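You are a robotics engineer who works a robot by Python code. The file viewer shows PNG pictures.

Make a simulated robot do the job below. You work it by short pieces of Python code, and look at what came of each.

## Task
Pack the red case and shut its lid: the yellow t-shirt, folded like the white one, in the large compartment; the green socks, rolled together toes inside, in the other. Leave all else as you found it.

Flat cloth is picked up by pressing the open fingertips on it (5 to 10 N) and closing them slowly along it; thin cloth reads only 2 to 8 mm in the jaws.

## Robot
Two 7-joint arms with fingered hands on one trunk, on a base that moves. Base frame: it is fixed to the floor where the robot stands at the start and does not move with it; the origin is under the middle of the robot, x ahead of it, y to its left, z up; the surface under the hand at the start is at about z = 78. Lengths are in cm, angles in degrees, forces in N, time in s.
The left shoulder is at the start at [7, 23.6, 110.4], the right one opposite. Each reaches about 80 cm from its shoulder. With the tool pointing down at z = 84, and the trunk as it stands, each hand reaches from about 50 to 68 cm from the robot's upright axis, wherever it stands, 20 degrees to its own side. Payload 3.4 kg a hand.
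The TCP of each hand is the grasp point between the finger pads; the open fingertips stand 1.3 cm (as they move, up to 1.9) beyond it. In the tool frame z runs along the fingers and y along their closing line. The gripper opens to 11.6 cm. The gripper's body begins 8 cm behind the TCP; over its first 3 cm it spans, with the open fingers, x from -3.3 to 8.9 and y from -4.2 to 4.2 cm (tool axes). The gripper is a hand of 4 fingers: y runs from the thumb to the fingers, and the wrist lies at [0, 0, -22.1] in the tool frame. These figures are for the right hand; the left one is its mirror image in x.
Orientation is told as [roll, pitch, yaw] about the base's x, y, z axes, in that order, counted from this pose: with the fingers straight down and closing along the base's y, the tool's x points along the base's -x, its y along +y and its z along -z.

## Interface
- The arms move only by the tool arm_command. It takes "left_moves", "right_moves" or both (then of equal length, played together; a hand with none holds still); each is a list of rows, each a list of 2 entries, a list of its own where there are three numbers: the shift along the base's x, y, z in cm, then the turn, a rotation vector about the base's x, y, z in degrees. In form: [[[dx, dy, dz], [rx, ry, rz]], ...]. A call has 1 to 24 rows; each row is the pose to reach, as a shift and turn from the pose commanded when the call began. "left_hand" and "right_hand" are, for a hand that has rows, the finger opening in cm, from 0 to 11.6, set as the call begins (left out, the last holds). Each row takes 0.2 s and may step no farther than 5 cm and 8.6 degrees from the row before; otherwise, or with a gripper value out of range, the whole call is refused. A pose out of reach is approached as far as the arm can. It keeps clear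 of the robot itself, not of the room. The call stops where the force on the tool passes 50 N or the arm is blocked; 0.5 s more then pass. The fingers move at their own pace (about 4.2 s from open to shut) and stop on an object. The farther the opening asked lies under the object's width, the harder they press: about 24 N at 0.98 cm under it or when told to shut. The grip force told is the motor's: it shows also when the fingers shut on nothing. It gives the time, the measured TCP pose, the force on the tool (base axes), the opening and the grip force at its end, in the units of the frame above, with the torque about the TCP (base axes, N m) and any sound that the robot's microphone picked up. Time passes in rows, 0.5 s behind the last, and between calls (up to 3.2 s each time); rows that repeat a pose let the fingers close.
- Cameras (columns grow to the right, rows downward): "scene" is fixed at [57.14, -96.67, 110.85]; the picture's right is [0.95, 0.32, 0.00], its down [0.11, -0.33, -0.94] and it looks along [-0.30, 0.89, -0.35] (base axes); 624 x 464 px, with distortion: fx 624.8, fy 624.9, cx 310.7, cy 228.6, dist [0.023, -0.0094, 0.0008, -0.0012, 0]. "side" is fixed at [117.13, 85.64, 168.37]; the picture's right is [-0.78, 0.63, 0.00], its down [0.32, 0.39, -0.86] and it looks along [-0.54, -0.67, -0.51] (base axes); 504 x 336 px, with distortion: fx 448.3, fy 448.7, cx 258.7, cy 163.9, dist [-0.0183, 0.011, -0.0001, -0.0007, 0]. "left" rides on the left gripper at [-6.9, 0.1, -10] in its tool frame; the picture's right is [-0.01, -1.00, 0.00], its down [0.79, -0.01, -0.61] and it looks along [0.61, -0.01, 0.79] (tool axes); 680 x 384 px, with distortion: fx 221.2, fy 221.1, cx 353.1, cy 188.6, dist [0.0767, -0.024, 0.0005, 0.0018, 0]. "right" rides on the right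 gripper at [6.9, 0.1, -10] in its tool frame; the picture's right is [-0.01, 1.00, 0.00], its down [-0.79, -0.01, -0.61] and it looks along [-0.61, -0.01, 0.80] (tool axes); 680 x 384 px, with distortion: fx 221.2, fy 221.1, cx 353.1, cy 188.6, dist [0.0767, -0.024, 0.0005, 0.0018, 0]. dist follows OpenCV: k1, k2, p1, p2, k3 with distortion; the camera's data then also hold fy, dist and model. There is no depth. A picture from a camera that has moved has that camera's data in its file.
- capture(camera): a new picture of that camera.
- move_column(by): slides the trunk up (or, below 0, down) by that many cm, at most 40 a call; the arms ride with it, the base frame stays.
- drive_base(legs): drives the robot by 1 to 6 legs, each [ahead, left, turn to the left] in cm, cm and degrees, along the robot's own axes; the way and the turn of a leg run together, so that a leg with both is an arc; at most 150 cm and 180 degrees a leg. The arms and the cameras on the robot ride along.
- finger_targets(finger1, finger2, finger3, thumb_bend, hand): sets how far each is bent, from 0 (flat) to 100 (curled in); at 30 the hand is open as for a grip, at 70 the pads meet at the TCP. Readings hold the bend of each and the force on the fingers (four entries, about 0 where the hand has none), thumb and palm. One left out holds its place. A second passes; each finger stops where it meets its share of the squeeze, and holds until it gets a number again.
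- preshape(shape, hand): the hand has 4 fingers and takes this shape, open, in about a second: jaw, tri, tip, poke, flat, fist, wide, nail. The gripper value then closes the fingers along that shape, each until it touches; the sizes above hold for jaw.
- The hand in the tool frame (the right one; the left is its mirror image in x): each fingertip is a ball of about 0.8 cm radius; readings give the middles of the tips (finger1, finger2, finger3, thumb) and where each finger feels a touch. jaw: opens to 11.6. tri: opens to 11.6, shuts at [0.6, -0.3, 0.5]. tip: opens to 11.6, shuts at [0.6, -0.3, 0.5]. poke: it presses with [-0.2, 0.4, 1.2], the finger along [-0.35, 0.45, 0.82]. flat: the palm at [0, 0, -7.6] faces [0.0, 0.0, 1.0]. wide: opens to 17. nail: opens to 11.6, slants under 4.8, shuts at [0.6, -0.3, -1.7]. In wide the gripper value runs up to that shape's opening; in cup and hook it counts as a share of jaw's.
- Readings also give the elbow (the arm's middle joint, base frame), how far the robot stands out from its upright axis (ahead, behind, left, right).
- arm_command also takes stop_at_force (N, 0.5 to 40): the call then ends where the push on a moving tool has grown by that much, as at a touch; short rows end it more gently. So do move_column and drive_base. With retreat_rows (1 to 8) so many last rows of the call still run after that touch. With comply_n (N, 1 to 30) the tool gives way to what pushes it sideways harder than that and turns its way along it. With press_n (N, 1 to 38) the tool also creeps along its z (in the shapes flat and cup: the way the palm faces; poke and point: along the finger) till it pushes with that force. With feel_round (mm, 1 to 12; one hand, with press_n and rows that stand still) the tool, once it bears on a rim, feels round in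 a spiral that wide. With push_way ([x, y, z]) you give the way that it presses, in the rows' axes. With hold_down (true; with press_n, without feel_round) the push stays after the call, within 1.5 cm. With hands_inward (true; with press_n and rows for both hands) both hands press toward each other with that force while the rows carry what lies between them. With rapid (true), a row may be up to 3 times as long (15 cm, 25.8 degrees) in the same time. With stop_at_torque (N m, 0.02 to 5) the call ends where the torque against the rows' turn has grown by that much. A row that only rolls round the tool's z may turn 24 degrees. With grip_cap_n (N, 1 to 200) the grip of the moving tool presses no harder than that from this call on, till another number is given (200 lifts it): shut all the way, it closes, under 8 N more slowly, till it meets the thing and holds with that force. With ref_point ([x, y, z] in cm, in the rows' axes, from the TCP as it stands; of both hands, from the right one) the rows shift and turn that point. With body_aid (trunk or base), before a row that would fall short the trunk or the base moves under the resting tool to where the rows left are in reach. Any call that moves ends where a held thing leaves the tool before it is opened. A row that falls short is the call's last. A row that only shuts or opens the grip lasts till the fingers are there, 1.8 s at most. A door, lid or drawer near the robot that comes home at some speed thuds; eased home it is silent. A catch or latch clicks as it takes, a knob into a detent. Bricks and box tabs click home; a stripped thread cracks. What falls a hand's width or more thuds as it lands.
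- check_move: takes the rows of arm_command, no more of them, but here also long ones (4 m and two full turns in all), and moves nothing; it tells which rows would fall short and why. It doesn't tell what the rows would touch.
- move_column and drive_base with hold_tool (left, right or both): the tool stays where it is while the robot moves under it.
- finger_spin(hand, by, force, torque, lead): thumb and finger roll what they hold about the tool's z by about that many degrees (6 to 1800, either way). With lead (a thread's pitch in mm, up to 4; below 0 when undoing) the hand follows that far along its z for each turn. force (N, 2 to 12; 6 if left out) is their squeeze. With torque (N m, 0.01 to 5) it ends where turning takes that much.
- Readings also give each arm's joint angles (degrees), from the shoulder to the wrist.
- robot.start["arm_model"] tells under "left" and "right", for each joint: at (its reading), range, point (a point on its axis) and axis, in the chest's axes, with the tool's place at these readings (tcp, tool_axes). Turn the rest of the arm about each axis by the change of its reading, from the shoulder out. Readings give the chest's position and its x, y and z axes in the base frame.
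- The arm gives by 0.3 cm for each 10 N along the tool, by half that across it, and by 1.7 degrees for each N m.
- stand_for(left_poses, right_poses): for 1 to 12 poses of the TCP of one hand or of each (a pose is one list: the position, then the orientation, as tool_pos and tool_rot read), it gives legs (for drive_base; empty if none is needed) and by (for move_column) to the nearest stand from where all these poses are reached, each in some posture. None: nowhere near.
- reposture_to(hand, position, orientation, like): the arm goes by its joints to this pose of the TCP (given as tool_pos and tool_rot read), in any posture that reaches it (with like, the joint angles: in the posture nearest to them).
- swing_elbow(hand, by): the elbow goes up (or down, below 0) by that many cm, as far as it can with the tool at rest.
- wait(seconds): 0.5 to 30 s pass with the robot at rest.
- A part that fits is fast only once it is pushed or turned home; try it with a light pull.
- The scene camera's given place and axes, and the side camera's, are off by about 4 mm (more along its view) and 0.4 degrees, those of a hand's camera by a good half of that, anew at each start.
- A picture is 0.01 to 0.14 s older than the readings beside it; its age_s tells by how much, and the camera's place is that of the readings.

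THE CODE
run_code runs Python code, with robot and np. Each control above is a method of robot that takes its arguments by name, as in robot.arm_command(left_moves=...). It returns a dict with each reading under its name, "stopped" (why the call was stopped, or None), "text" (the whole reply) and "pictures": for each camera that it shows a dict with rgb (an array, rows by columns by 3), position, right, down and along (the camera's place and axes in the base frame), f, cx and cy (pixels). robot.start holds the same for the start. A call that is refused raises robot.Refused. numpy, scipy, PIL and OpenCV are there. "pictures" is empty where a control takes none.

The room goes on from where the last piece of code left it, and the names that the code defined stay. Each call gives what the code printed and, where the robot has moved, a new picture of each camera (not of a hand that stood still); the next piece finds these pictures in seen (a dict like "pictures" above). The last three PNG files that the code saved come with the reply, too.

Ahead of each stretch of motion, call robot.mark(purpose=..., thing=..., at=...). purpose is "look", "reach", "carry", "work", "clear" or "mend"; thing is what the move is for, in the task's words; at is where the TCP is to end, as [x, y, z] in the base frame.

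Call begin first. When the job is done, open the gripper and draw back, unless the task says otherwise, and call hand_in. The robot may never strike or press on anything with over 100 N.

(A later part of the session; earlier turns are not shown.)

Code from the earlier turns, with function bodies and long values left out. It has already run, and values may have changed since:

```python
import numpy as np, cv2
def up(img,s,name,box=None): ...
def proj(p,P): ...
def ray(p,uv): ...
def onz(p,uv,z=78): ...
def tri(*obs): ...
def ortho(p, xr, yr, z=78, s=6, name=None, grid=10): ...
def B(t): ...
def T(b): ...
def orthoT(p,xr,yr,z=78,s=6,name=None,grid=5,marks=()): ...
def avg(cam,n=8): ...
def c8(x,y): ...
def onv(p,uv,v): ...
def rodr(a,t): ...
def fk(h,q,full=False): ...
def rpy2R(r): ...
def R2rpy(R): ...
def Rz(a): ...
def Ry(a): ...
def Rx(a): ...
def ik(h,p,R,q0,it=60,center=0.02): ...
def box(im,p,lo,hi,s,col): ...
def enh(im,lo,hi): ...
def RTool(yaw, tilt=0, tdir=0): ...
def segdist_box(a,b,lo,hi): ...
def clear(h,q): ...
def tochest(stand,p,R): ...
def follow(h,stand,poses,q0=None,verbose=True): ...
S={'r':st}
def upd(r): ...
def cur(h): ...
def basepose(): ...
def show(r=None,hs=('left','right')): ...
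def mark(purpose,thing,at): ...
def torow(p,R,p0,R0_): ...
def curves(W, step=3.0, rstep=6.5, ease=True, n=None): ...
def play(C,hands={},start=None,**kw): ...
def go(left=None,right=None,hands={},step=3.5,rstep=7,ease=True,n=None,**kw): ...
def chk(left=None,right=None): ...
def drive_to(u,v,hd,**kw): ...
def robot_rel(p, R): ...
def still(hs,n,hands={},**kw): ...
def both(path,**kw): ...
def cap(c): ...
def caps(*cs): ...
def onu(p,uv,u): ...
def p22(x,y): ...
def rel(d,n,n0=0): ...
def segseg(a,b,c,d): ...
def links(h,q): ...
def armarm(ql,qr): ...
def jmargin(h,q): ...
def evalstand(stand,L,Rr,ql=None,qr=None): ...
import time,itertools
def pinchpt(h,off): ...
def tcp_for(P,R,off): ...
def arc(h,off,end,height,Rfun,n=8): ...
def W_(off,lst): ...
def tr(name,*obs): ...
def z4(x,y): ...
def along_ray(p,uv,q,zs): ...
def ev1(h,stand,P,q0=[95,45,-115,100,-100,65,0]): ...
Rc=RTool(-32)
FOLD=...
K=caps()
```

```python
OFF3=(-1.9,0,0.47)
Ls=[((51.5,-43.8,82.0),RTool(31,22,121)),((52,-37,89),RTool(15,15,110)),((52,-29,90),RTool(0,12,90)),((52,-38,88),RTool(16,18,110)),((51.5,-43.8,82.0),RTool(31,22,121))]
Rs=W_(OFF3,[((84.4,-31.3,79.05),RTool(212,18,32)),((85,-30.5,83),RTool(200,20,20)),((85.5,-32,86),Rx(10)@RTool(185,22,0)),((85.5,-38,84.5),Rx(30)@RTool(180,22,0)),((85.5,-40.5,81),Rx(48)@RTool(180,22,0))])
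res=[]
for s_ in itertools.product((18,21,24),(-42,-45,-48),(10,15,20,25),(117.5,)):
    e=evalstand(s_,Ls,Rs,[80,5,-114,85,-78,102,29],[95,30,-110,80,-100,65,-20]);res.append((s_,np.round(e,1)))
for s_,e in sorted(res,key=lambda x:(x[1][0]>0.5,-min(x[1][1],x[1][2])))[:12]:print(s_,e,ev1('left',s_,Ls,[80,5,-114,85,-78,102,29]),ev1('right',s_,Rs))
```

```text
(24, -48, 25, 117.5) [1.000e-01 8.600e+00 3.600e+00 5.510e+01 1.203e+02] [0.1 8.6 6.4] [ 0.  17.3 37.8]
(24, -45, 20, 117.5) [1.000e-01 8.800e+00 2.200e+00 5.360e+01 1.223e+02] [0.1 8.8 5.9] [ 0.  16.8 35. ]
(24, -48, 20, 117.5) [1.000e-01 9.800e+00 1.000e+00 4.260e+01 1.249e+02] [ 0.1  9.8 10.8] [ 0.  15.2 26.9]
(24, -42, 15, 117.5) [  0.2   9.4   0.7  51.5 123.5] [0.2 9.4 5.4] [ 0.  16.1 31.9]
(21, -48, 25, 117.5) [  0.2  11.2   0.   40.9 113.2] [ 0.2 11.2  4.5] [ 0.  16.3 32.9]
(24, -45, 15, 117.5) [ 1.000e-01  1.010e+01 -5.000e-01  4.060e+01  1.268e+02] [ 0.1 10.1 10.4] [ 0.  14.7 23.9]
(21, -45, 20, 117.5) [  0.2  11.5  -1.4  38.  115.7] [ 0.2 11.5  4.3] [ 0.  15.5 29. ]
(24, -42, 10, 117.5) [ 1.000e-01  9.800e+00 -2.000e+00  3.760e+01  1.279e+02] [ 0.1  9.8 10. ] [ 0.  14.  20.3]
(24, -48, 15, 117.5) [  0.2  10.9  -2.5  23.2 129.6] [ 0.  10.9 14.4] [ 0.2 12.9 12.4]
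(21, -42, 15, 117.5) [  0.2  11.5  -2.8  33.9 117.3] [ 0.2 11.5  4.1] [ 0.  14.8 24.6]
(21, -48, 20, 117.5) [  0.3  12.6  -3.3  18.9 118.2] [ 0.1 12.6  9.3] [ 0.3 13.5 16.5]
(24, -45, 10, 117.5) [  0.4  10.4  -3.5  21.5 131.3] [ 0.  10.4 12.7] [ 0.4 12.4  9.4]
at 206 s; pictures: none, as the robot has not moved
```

```python
caps('scene','side','left','right')
show()
print(basepose())
up(K['side']['rgb'],3,'side.png')
up(K['scene']['rgb'],2,'scene.png')
```

```text
t 205.3 stopped None base [ 19.9 -48.8  -6.1 117.4]
  left [ 51.45 -43.84  81.97] rpy [43.1 -0.2 30.9] F [-0.2 -2.1  0.6] w 0.0 g 24.3 ff [0.0, 0.1, 0.0, 0.0, 0.0, 0.1] q [  80    5 -114   85  -78  102   29] el [ 56. -29. 112.]
  right [ 46.95 -66.05  95.98] rpy [-0.1  0.1 89.8] F [-0.3  5.9  2.6] w 2.61 g 0.0 ff [0.0, 0.0, 0.1, 0.0, 0.1, 0.0] q [ 96  55 -93 144 -87  88  84] el [ 40. -96. 119.]
(np.float64(19.89819879871896), np.float64(-48.84534148275206), np.float64(-6.099999999999998), 117.44)
at 206 s; pictures: side.png, scene.png
```

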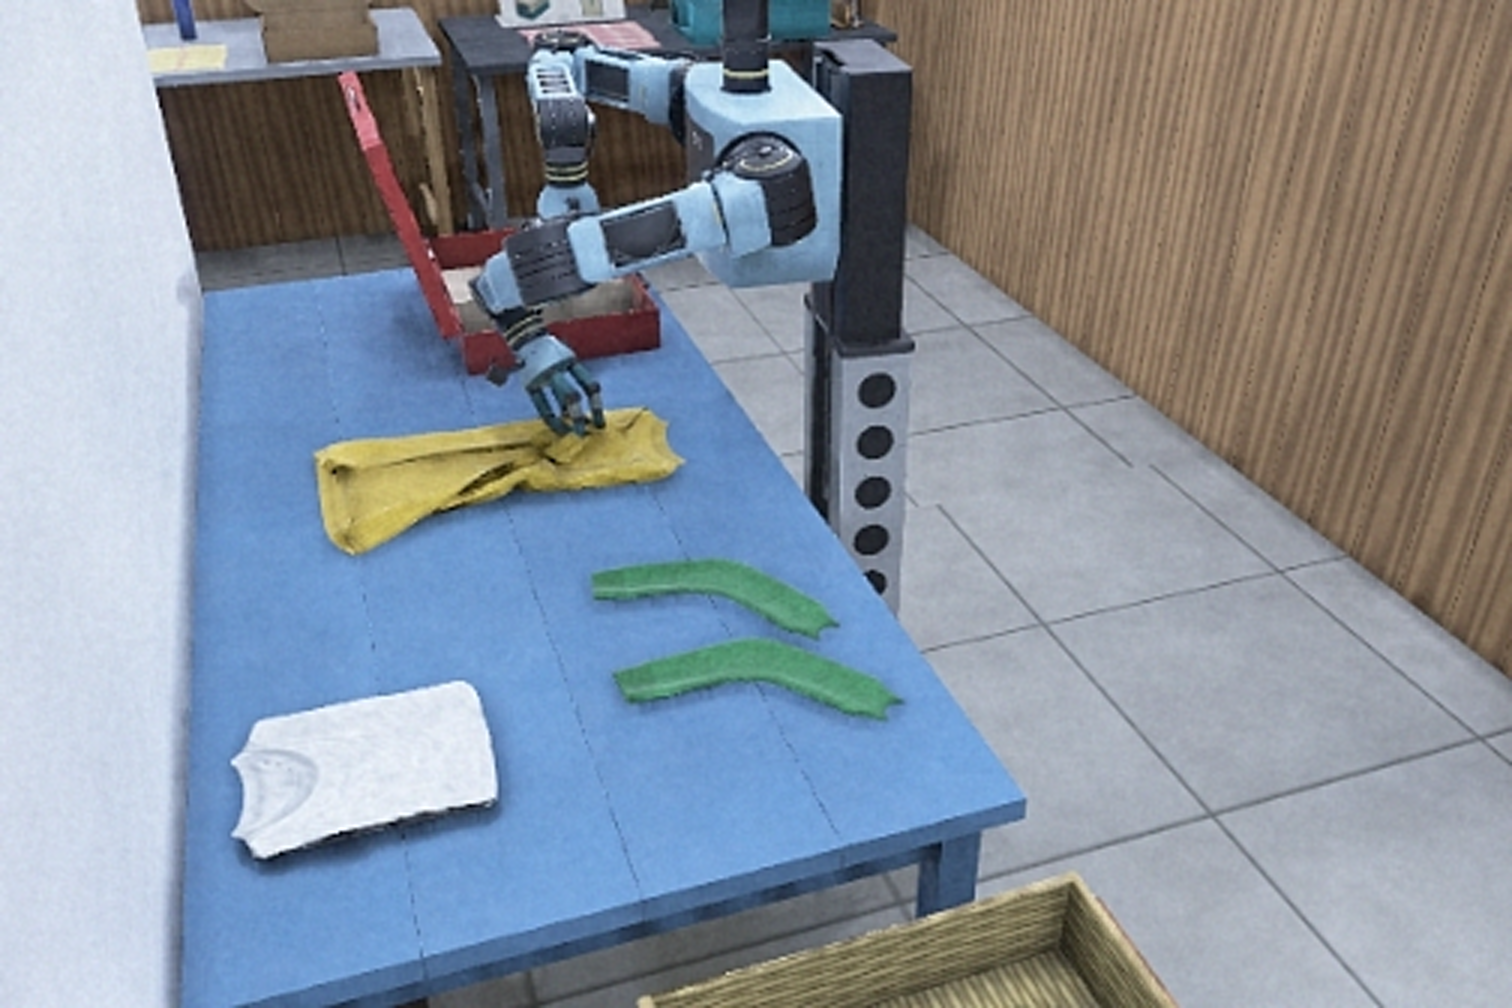

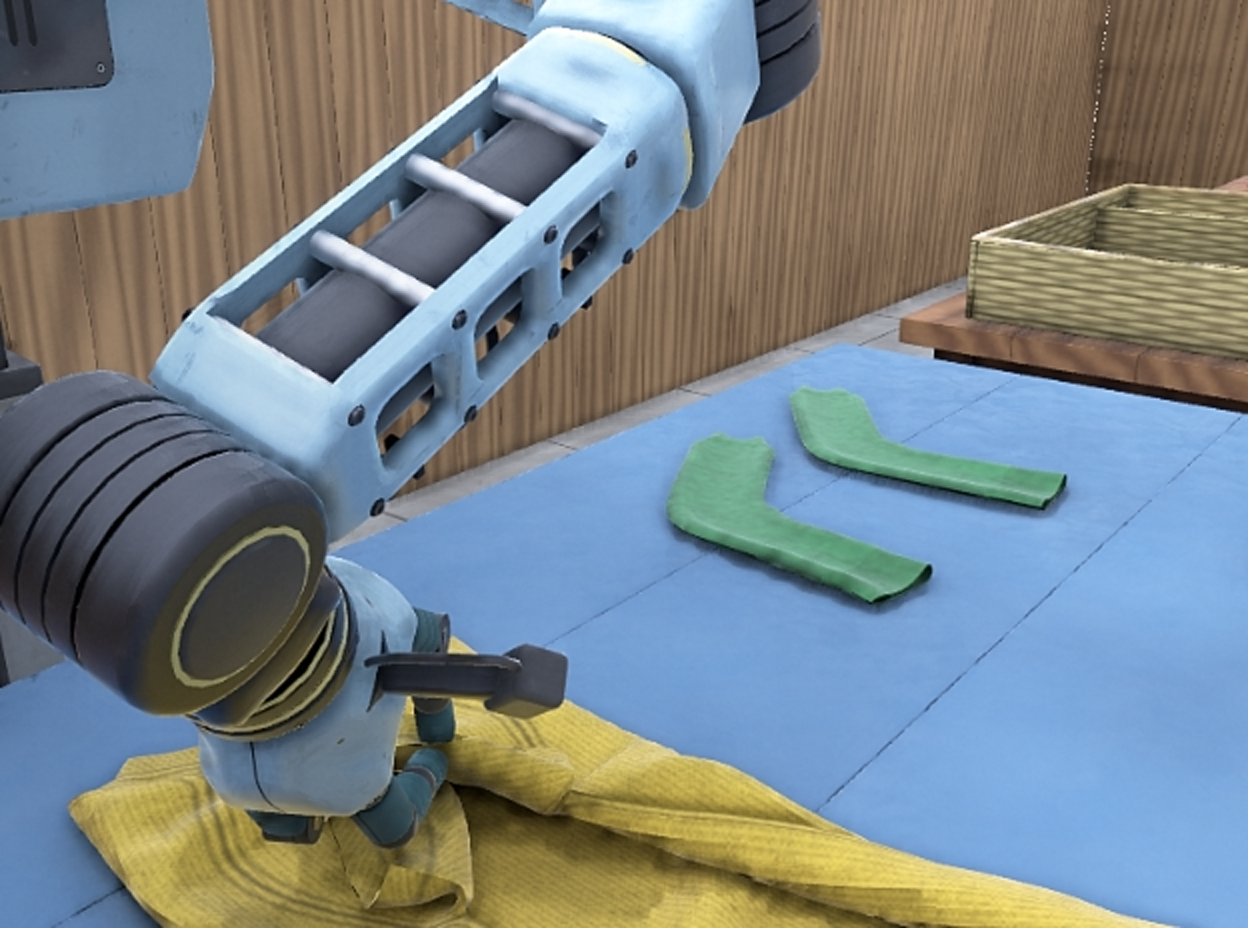

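```python
up(K['side']['rgb'],9,'side.png',(90,115,240,200))
up(K['left']['rgb'],2,'left.png')
up(K['right']['rgb'],2,'right.png')
```

```text
at 206 s; pictures: side.png, left.png, right.png
```

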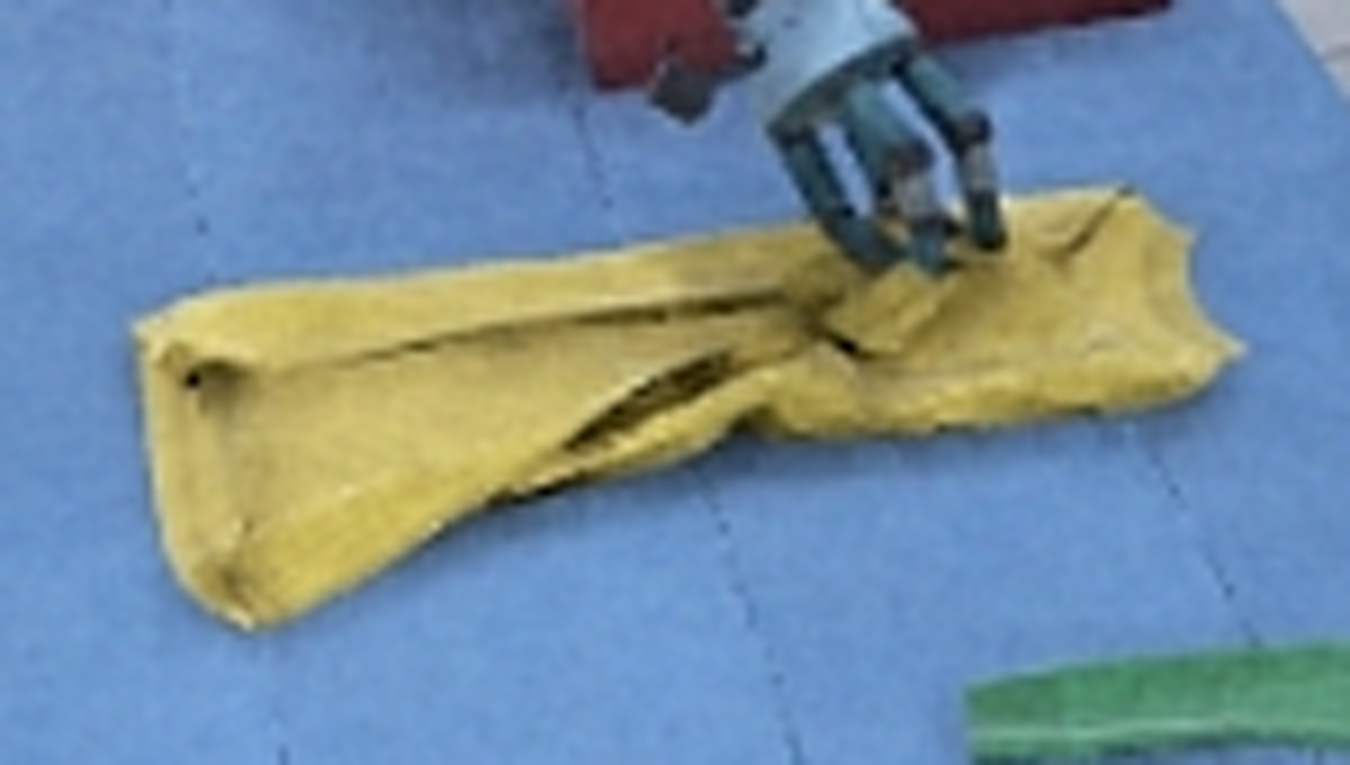

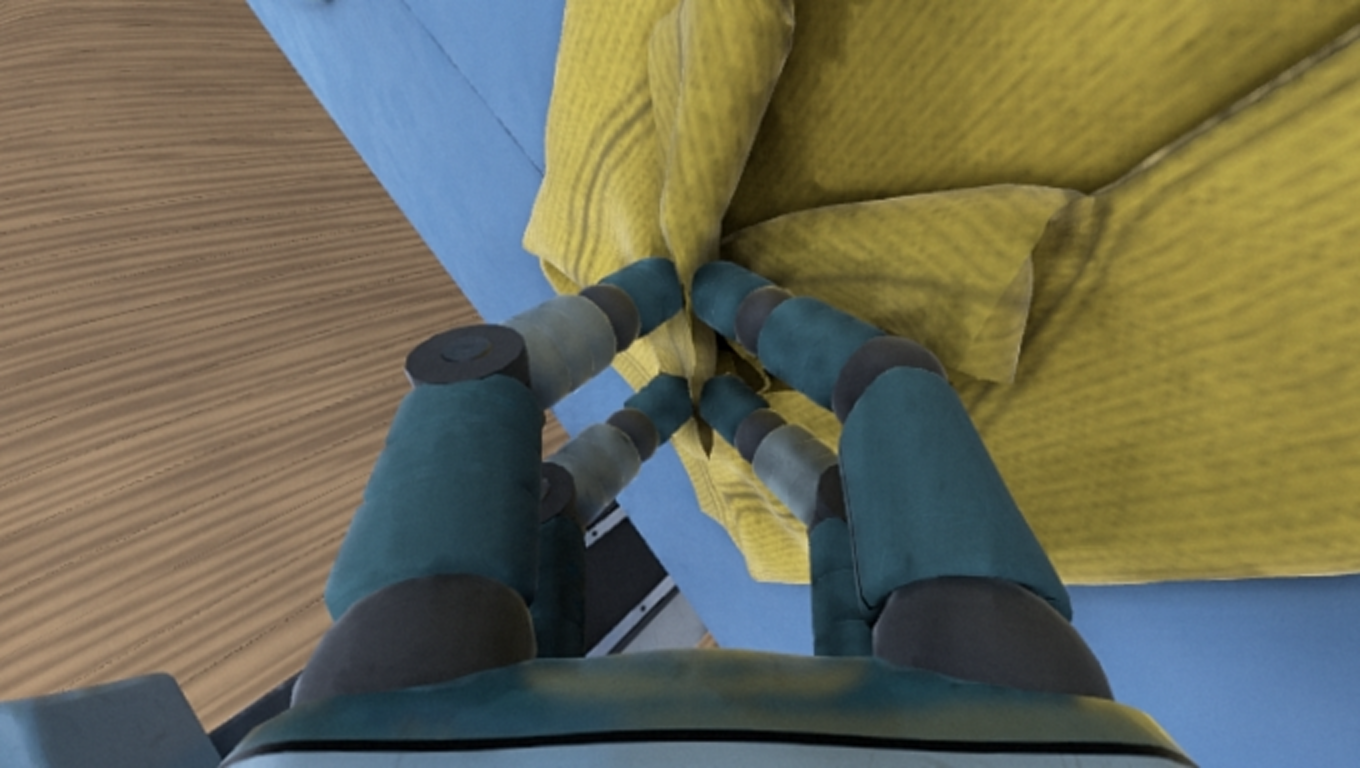

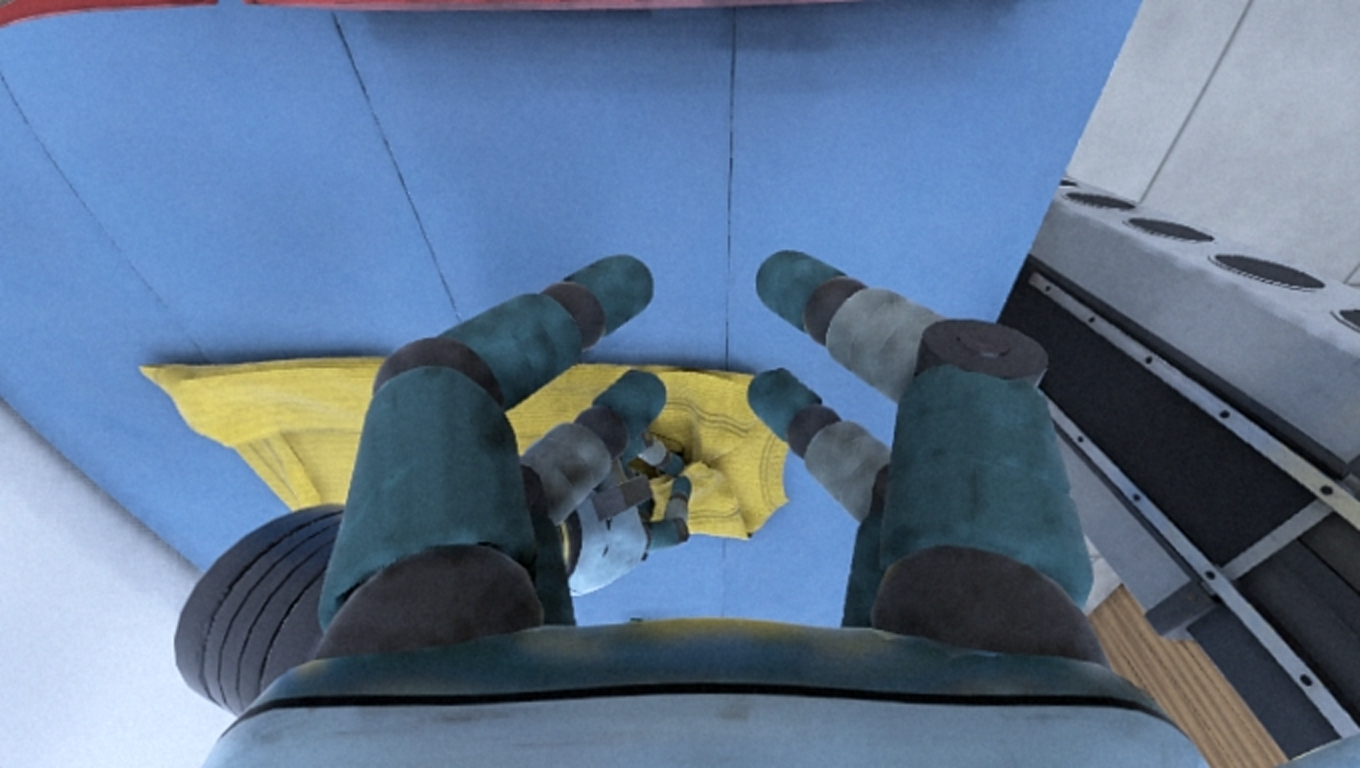

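```python
def toworld(stand,pc):
    return Rz(stand[2])@np.array(pc)+np.array([stand[0],stand[1],stand[3]])
print(tochest(basepose(),*cur('right'))[0], toworld(basepose(),tochest(basepose(),*cur('right'))[0]))
```

```text
[ 28.52538816 -14.25293902 -21.46      ] [ 46.74749929 -66.04880345  95.98      ]
at 206 s; pictures: none, as the robot has not moved
```

```python
LIDP=np.array([[64+ (z-85)*0.25+d,v,z] for z in np.linspace(85,116,12) for v in np.linspace(-75.3,-122,16) for d in (0,3)])
def ptseg(P,a,b):
    ab=b-a;L=ab@ab
    t=np.clip((P-a)@ab/max(L,1e-9),0,1);return np.linalg.norm(P-(a+t[:,None]*ab),axis=1)
def lidclear(h,q,stand):
    return min(ptseg(LIDP,toworld(stand,a),toworld(stand,b)).min()-r for a,b,r in links(h,q))
def sim(stand,L,Rr,ql,qr,tag=''):
    oL=follow('left',stand,L,ql,False);oR=follow('right',stand,Rr,qr,False)
    print(tag,'err',round(max(o[1] for o in oL),1),round(max(o[1] for o in oR),1),'chest',round(min(o[2] for o in oL),1),round(min(o[2] for o in oR),1),
      'armarm',round(min(armarm(a[0],b[0]) for a,b in zip(oL,oR)),1),'lid',round(min(lidclear('right',o[0],stand) for o in oR),1),round(min(lidclear('left',o[0],stand) for o in oL),1),'q',np.round(oL[-1][0]).astype(int),np.round(oR[-1][0]).astype(int))
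    return oL[-1][0],oR[-1][0]
def simW(stand,WL,WR,ql,qr,tag=''):
    C=curves({'left':[(np.array(p,float),R) for p,R in WL],'right':[(np.array(p,float),R) for p,R in WR]},3.5,7)
    return sim(stand,C['left'],C['right'],ql,qr,tag)
r=S['r'];ql0=np.array(r['left_joint angles']);qr0=np.array(r['right_joint angles']);st0=basepose()
WL1=[cur('left'),((52,-39,88),RTool(31,24,121)),((52,-33,90.5),RTool(31,5,121)),((52,-30,90.3),RTool(31,-5,121))]
WR1=[cur('right'),((51,-65,97),RTool(105)),((63,-61,97),RTool(145,8,6)),((76,-59,95),RTool(186,18,6))]
ql,qr=simW(st0,WL1,WR1,ql0,qr0,'raise')
for stF in [(24,-45,20,117.4),(24,-48,25,117.4),(24,-42,15,117.4),(23,-40,10,117.4),(23,-36,5,117.4)]:
    print(stF)
    q=ql
    for s in np.linspace(0,1,6)[1:]:
        st=tuple(np.array(st0)*(1-s)+np.array(stF)*s)
        o=follow('left',st,[(np.array(WL1[-1][0],float),WL1[-1][1])],q,False)[0];q=o[0]
        print('   drive',round(s,1),'err %.1f chest %.1f aa %.1f lid %.1f'%(o[1],o[2],armarm(q,qr),lidclear('right',qr,st)),end=';')
    print()
    p,R=fk('right',qr);pr=toworld(stF,p);Rr_=Rz(stF[2])@R;print('  right after',pr.round(1))
    WR2=[(pr,Rr_)]+W_(OFF3,[((84.4,-31.3,83),RTool(212,18,32)),((84.4,-31.3,79.05),RTool(212,18,32))])
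    a,b=simW(stF,[WL1[-1]]*3,WR2,q,qr,'  pinch')
    WR3=[WR2[-1]]+W_(OFF3,[((85,-30.5,83),RTool(200,20,20)),((85.5,-32,86),Rx(15)@RTool(190,22,10)),((85.5,-38,84.5),Rx(35)@RTool(180,22,0)),((85.5,-40.5,81),Rx(48)@RTool(180,22,0))])
    WL3=[WL1[-1],WL1[-1],((52,-33,90.5),RTool(31,5,121)),((52,-40,87.5),RTool(31,22,121)),((51.5,-43.8,82),RTool(31,35,121))]
    simW(stF,WL3,WR3,a,b,'  lay')
```

```text
raise err 5.0 1.5 chest 11.9 10.3 armarm 4.5 lid 6.6 16.1 q [  70   80  -83  141 -103   81   13] [  92   22  -96   84 -101   74  -38]
(24, -45, 20, 117.4)
   drive 0.2 err 2.0 chest 12.4 aa 21.7 lid 7.3;   drive 0.4 err 0.1 chest 11.4 aa 18.7 lid 7.3;   drive 0.6 err 0.1 chest 11.5 aa 15.9 lid 6.7;   drive 0.8 err 0.0 chest 11.7 aa 13.6 lid 6.5;   drive 1.0 err 0.0 chest 11.9 aa 11.9 lid 8.6;
  right after [ 78.7 -29.5  95. ]
  pinch err 0.0 0.0 chest 11.9 16.8 armarm 12.7 lid 8.6 42.6 q [ 89  34 -99 129 -99  78  17] [  75   12  -96   54 -107   59  -55]
  lay err 6.1 0.0 chest 9.8 16.9 armarm 6.9 lid -0.7 19.9 q [  64  -20 -102   64 -102  112   16] [ 51  52 -76  85 -95  21 -40]
(24, -48, 25, 117.4)
   drive 0.2 err 1.3 chest 12.4 aa 21.6 lid 7.1;   drive 0.4 err 0.1 chest 11.9 aa 18.3 lid 6.8;   drive 0.6 err 0.0 chest 12.4 aa 15.2 lid 5.7;   drive 0.8 err 0.0 chest 12.7 aa 12.6 lid 5.9;   drive 1.0 err 0.0 chest 13.2 aa 10.4 lid 8.7;
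  right after [ 77.1 -27.8  95. ]
  pinch err 0.0 0.0 chest 13.2 17.4 armarm 11.2 lid 8.4 42.6 q [ 88  34 -99 126 -97  78   9] [  75   16  -96   55 -108   59  -51]
  lay err 5.5 0.0 chest 9.7 17.4 armarm 7.7 lid -2.2 19.8 q [  65  -20 -103   66 -103  112   12] [  49   55  -74   88 -106   20  -27]
(24, -42, 15, 117.4)
   drive 0.2 err 2.6 chest 12.4 aa 21.8 lid 7.5;   drive 0.4 err 0.2 chest 10.8 aa 18.9 lid 7.9;   drive 0.6 err 0.1 chest 10.7 aa 16.4 lid 7.8;   drive 0.8 err 0.0 chest 10.9 aa 14.4 lid 7.5;   drive 1.0 err 0.0 chest 10.5 aa 13.0 lid 8.9;
  right after [ 79.8 -31.3  95. ]
  pinch err 0.0 0.0 chest 10.5 16.2 armarm 13.5 lid 9.2 42.6 q [  89   33 -100  131 -100   78   25] [  74    9  -96   52 -107   58  -59]
  lay err 6.9 0.0 chest 9.6 16.3 armarm 5.8 lid 1.2 20.0 q [  63  -20 -101   61 -101  112   19] [ 52  47 -74  80 -87  25 -51]
(23, -40, 10, 117.4)
   drive 0.2 err 2.9 chest 12.5 aa 21.9 lid 7.8;   drive 0.4 err 0.5 chest 10.8 aa 19.3 lid 8.6;   drive 0.6 err 0.1 chest 10.5 aa 16.7 lid 9.0;   drive 0.8 err 0.1 chest 10.7 aa 14.7 lid 9.1;   drive 1.0 err 0.0 chest 10.4 aa 13.2 lid 9.7;
  right after [ 79.5 -34.3  95. ]
  pinch err 0.0 0.0 chest 10.4 14.6 armarm 13.4 lid 10.2 42.6 q [  89   34 -100  132 -100   79   30] [  73    1  -94   40 -104   58  -69]
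  lay err 6.4 0.0 chest 9.7 14.7 armarm 4.2 lid 3.5 19.7 q [  63  -20  -99   58 -101  112   20] [ 53  39 -72  71 -81  30 -62]
(23, -36, 5, 117.4)
   drive 0.2 err 3.4 chest 12.4 aa 21.8 lid 8.1;   drive 0.4 err 1.2 chest 10.6 aa 19.0 lid 9.4;   drive 0.6 err 0.1 chest 9.9 aa 16.7 lid 10.4;   drive 0.8 err 0.1 chest 9.9 aa 14.8 lid 11.1;   drive 1.0 err 0.0 chest 9.4 aa 13.3 lid 11.9;
  right after [ 79.8 -35.2  95. ]
  pinch err 0.0 0.0 chest 9.4 14.3 armarm 12.0 lid 12.3 42.6 q [  90   30 -101  132 -100   78   38] [  73   -1  -93   38 -103   58  -74]
  lay err 9.7 0.0 chest 9.4 14.4 armarm 3.1 lid 5.9 20.8 q [  62  -20  -97   52 -102  112   21] [ 53  35 -69  65 -76  35 -72]
at 206 s; pictures: none, as the robot has not moved
```

```python
WL1=[cur('left'),((52,-40,87.5),RTool(31,30,121)),((52,-34,90.3),RTool(31,20,121)),((52,-30,90.3),RTool(31,14,121))]
WR1=[cur('right'),((50,-66,97),RTool(102)),((62,-62,97),RTool(143,8,6)),((76,-57,95),RTool(190,18,10))]
ql,qr=simW(st0,WL1,WR1,ql0,qr0,'raise')
for stF in [(24,-41,12,117.4),(24,-39,10,117.4),(24,-42,15,117.4)]:
    print(stF)
    q=ql
    for s in np.linspace(0,1,6)[1:]:
        st=tuple(np.array(st0)*(1-s)+np.array(stF)*s)
        o=follow('left',st,[(np.array(WL1[-1][0],float),WL1[-1][1])],q,False)[0];q=o[0]
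        print('   drive',round(s,1),'err %.1f chest %.1f aa %.1f lid %.1f'%(o[1],o[2],armarm(q,qr),lidclear('right',qr,st)),end=';')
    print()
    p,R=fk('right',qr);pr=toworld(stF,p);Rr_=Rz(stF[2])@R;print('  right after',pr.round(1))
    WR2=[(pr,Rr_)]+W_(OFF3,[((84.4,-31.3,83),RTool(212,18,32)),((84.4,-31.3,79.05),RTool(212,18,32))])
    a,b=simW(stF,[WL1[-1]]*3,WR2,q,qr,'  pinch')
    WR3=[WR2[-1]]+W_(OFF3,[((85,-30.5,83),RTool(200,20,20)),((85.5,-32,86),Rx(10)@RTool(190,22,10)),((85.5,-38,84.5),Rx(25)@RTool(180,22,0)),((85.5,-40.5,81),Rx(35)@RTool(180,22,0))])
    WL3=[WL1[-1],WL1[-1],((52,-33,90.5),RTool(31,14,121)),((52,-40,87.5),RTool(31,17,121)),((51.5,-43.8,82),RTool(31,20,121))]
    simW(stF,WL3,WR3,a,b,'  lay')
C=curves({'left':[(np.array(p,float),R) for p,R in WL1],'right':[(np.array(p,float),R) for p,R in WR1]},3.5,7)
print(len(C['left']));_=chk(left=C['left'],right=C['right'])
```

```text
raise err 0.1 1.4 chest 13.1 10.3 armarm 4.6 lid 6.7 16.2 q [  95   59 -108  135  -92   92   23] [  92   19  -95   82 -101   73  -41]
(24, -41, 12, 117.4)
   drive 0.2 err 0.0 chest 13.1 aa 14.0 lid 8.2;   drive 0.4 err 0.0 chest 13.2 aa 11.5 lid 8.6;   drive 0.6 err 0.0 chest 13.0 aa 9.6 lid 8.6;   drive 0.8 err 0.0 chest 12.4 aa 8.4 lid 8.5;   drive 1.0 err 0.0 chest 11.6 aa 7.5 lid 9.7;
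  right after [ 79.7 -31.4  95. ]
  pinch err 0.0 0.0 chest 11.6 15.4 armarm 7.8 lid 10.0 38.1 q [  99   16 -108  118  -82   85   28] [  74    5  -95   47 -106   58  -62]
  lay err 0.1 0.0 chest 9.7 15.5 armarm 7.9 lid 3.0 22.7 q [  75  -15 -105   82  -93   94   29] [  63   42  -85   80 -104   34  -34]
(24, -39, 10, 117.4)
   drive 0.2 err 0.0 chest 13.0 aa 13.9 lid 8.4;   drive 0.4 err 0.0 chest 13.0 aa 11.4 lid 9.0;   drive 0.6 err 0.0 chest 12.7 aa 9.6 lid 9.3;   drive 0.8 err 0.0 chest 12.1 aa 8.3 lid 9.4;   drive 1.0 err 0.0 chest 11.2 aa 7.3 lid 10.7;
  right after [ 80.  -31.3  95. ]
  pinch err 0.0 0.0 chest 11.2 15.5 armarm 7.6 lid 10.9 38.1 q [  99   14 -108  117  -81   84   31] [  74    6  -95   49 -106   58  -64]
  lay err 0.1 0.0 chest 9.9 15.6 armarm 7.1 lid 4.2 22.8 q [  74  -17 -104   79  -94   95   30] [  63   41  -83   79 -101   35  -39]
(24, -42, 15, 117.4)
   drive 0.2 err 0.0 chest 13.3 aa 13.8 lid 8.1;   drive 0.4 err 0.0 chest 13.5 aa 11.1 lid 8.4;   drive 0.6 err 0.0 chest 13.3 aa 9.2 lid 8.2;   drive 0.8 err 0.0 chest 12.8 aa 7.9 lid 8.2;   drive 1.0 err 0.0 chest 11.9 aa 7.0 lid 10.0;
  right after [ 79.1 -29.5  95. ]
  pinch err 0.0 0.0 chest 11.9 16.2 armarm 7.4 lid 10.1 38.1 q [ 100   15 -108  117  -82   85   25] [  74    9  -96   52 -107   58  -59]
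  lay err 0.1 0.0 chest 9.1 16.2 armarm 8.5 lid 2.0 22.8 q [  75  -16 -105   82  -94   95   27] [  63   45  -85   83 -107   33  -29]
17
every row is in reach
left fingertips at the last pose, as now bent (base frame): [[40.6, -44.0, 90.1], [36.9, -45.0, 90.0], [37.2, -46.4, 89.7], [40.8, -45.5, 89.8]]
right fingertips at the last pose, as now bent (base frame): [[54.1, -81.5, 95.1], [50.6, -80.8, 94.0], [51.2, -76.9, 94.0], [54.7, -77.3, 95.2]]
at 206 s; pictures: scene, side
```

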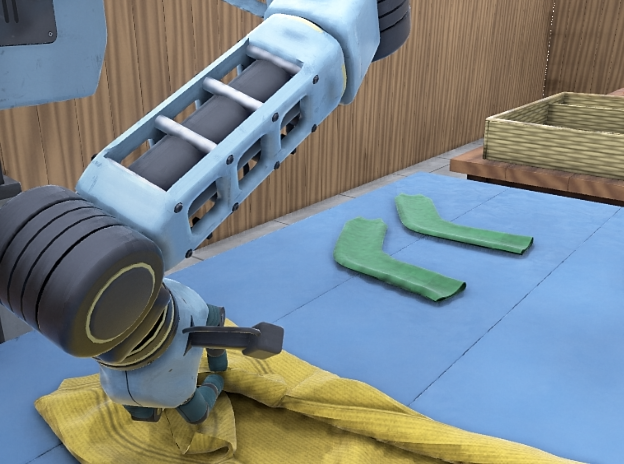

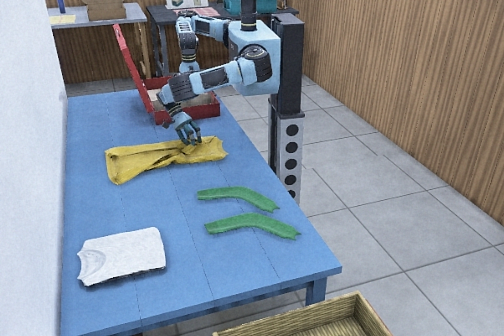

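```python
mark('mend','left side of the yellow t-shirt',(52,-30,90.3))
r=go(left=WL1[1:],right=WR1[1:],hands={'right':3.2})
show()
if not r['stopped']:
    mark('reach','left hem corner of the yellow t-shirt',(80,-31.3,95))
    r=drive_to(24,-39,10,hold_tool='left');show();print(r['text'][:300])
caps('scene','side','left','right')
up(K['side']['rgb'],9,'side.png',(90,115,240,200))
up(K['left']['rgb'],2,'left.png')
up(K['right']['rgb'],2,'right.png')
```

```text
t 210.2 stopped None base [ 19.9 -48.8  -6.1 117.6]
  left [ 52.05 -29.98  90.35] rpy [14.   0.2 31.3] F [ 0.3 -1.5  0.4] w 0.0 g 24.2 ff [0.1, 0.0, 0.0, 0.0, 0.0, 0.1] q [  98   60 -111  136  -92   90   23] el [ 48.  -6. 119.]
  right [ 75.97 -56.89  94.96] rpy [ 1.000e-01  1.790e+01 -1.701e+02] F [-1.   7.3  3.3] w 3.24 g 0.0 ff [0.1, 0.0, 0.1, 0.1, 0.0, 0.0] q [  92   19  -95   83 -101   74  -40] el [ 50. -82. 118.]
t 213.2 stopped None base [ 24.  -39.1  10.1 117.8]
  left [ 52.05 -29.87  90.31] rpy [13.8  0.  31.3] F [ 0.4 -0.7  0.3] w 0.0 g 24.2 ff [0.1, 0.0, 0.0, 0.0, 0.0, 0.1] q [  93   17 -103  119  -86   90   32] el [ 53.  -5. 118.]
  right [ 80.14 -31.2   94.96] rpy [   0.    17.9 -154. ] F [-2.7  7.2  3. ] w 3.24 g 0.0 ff [0.0, 0.1, 0.0, 0.0, 0.1, 0.0] q [  92   19  -95   83 -102   74  -39] el [ 63. -63. 118.]
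t: 213.2
left_tool_pos: [39.01, -45.6, 90.31]
left_tool_rot: [13.8, 0.0, 11.7]
left_contact_force: [0.1, -0.8, 0.3]
left_wrist_torque: [0.08, 0.0, 0.01]
left_gripper_width: 0.0
left_grasp_force: 24.2
left_shape: jaw
left_bend: [67.0, 68.0, 71.0, 70.0]
left_finger forces: [0.1, 0.0, 0.0, 0.0, 0.0, 0.
at 213 s; pictures: scene, right, left, side, side.png, left.png, right.png
```

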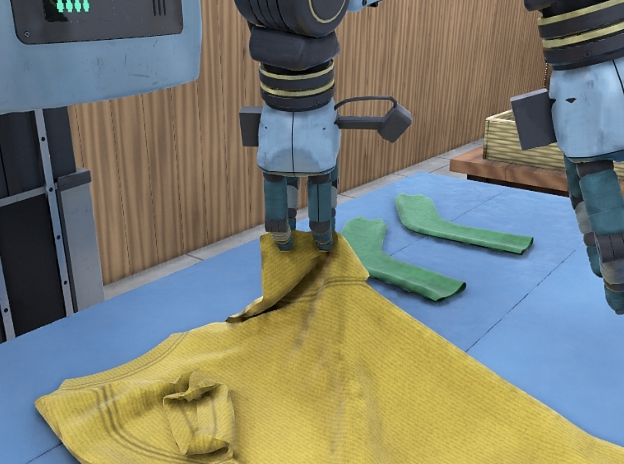

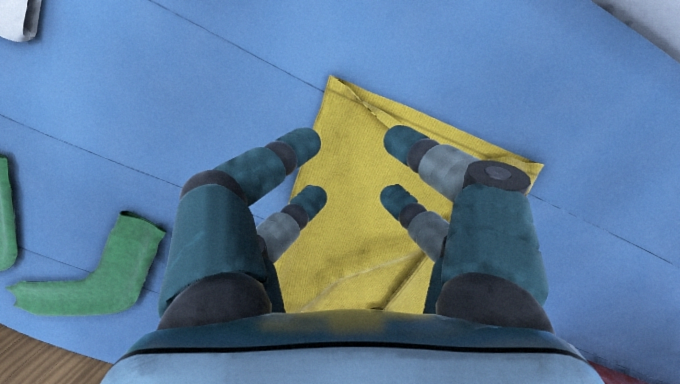

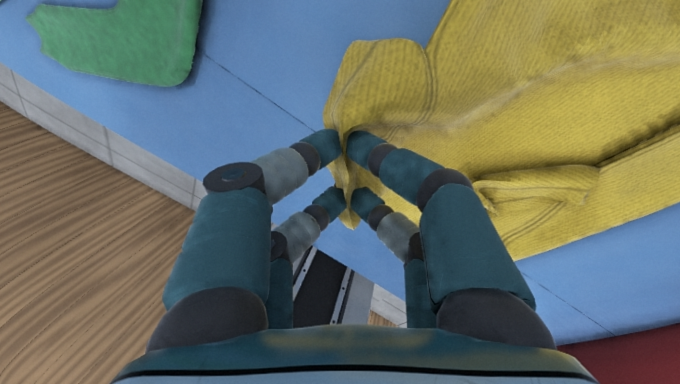

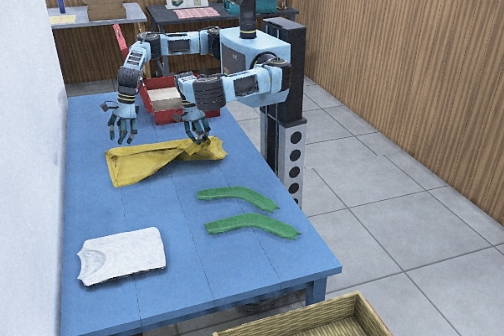

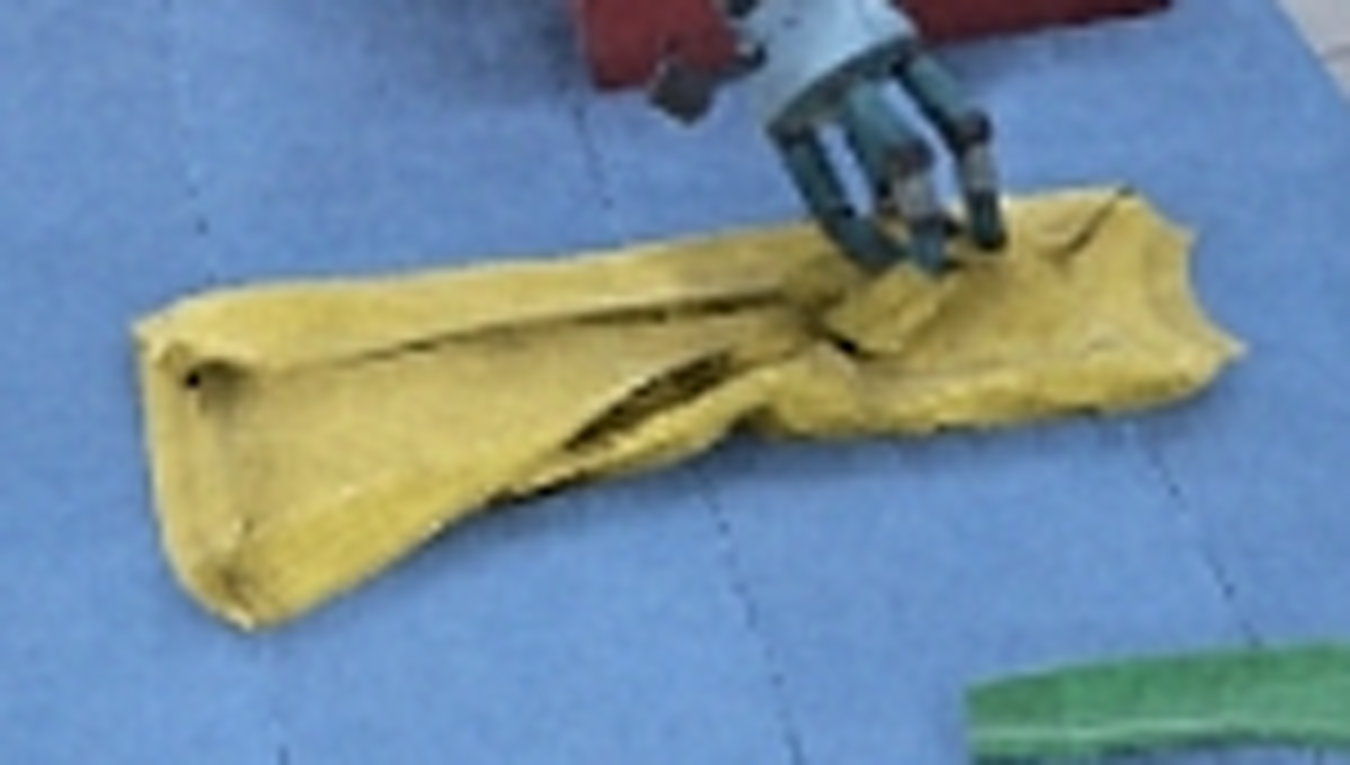

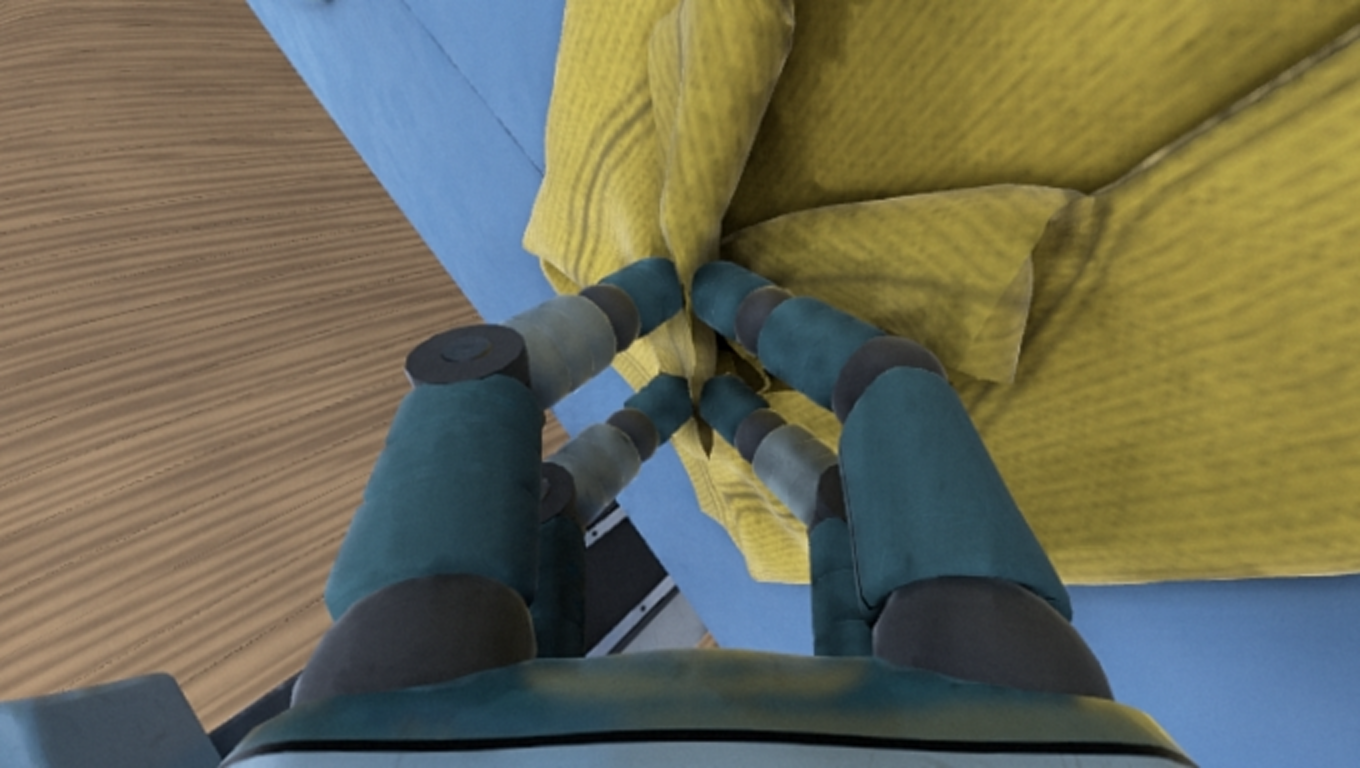

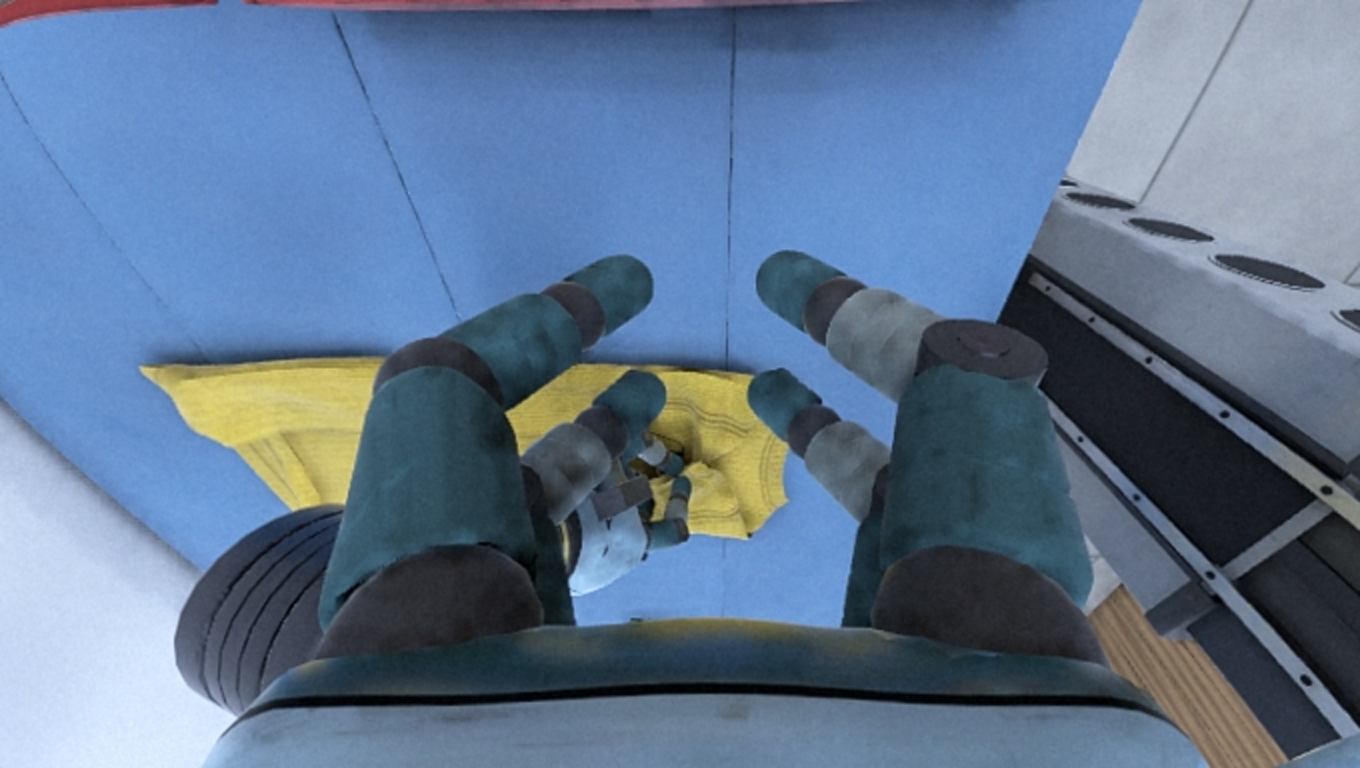

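```python
K=caps()
up(K['side']['rgb'],9,'side.png',(90,115,240,200))
up(K['scene']['rgb'],2,'scene.png')
_=orthoT(K['right'],(55,95),(-62,-18),z=78.6,s=24,name='or.png',grid=2)
```

```text
at 213 s; pictures: side.png, scene.png, or.png
```

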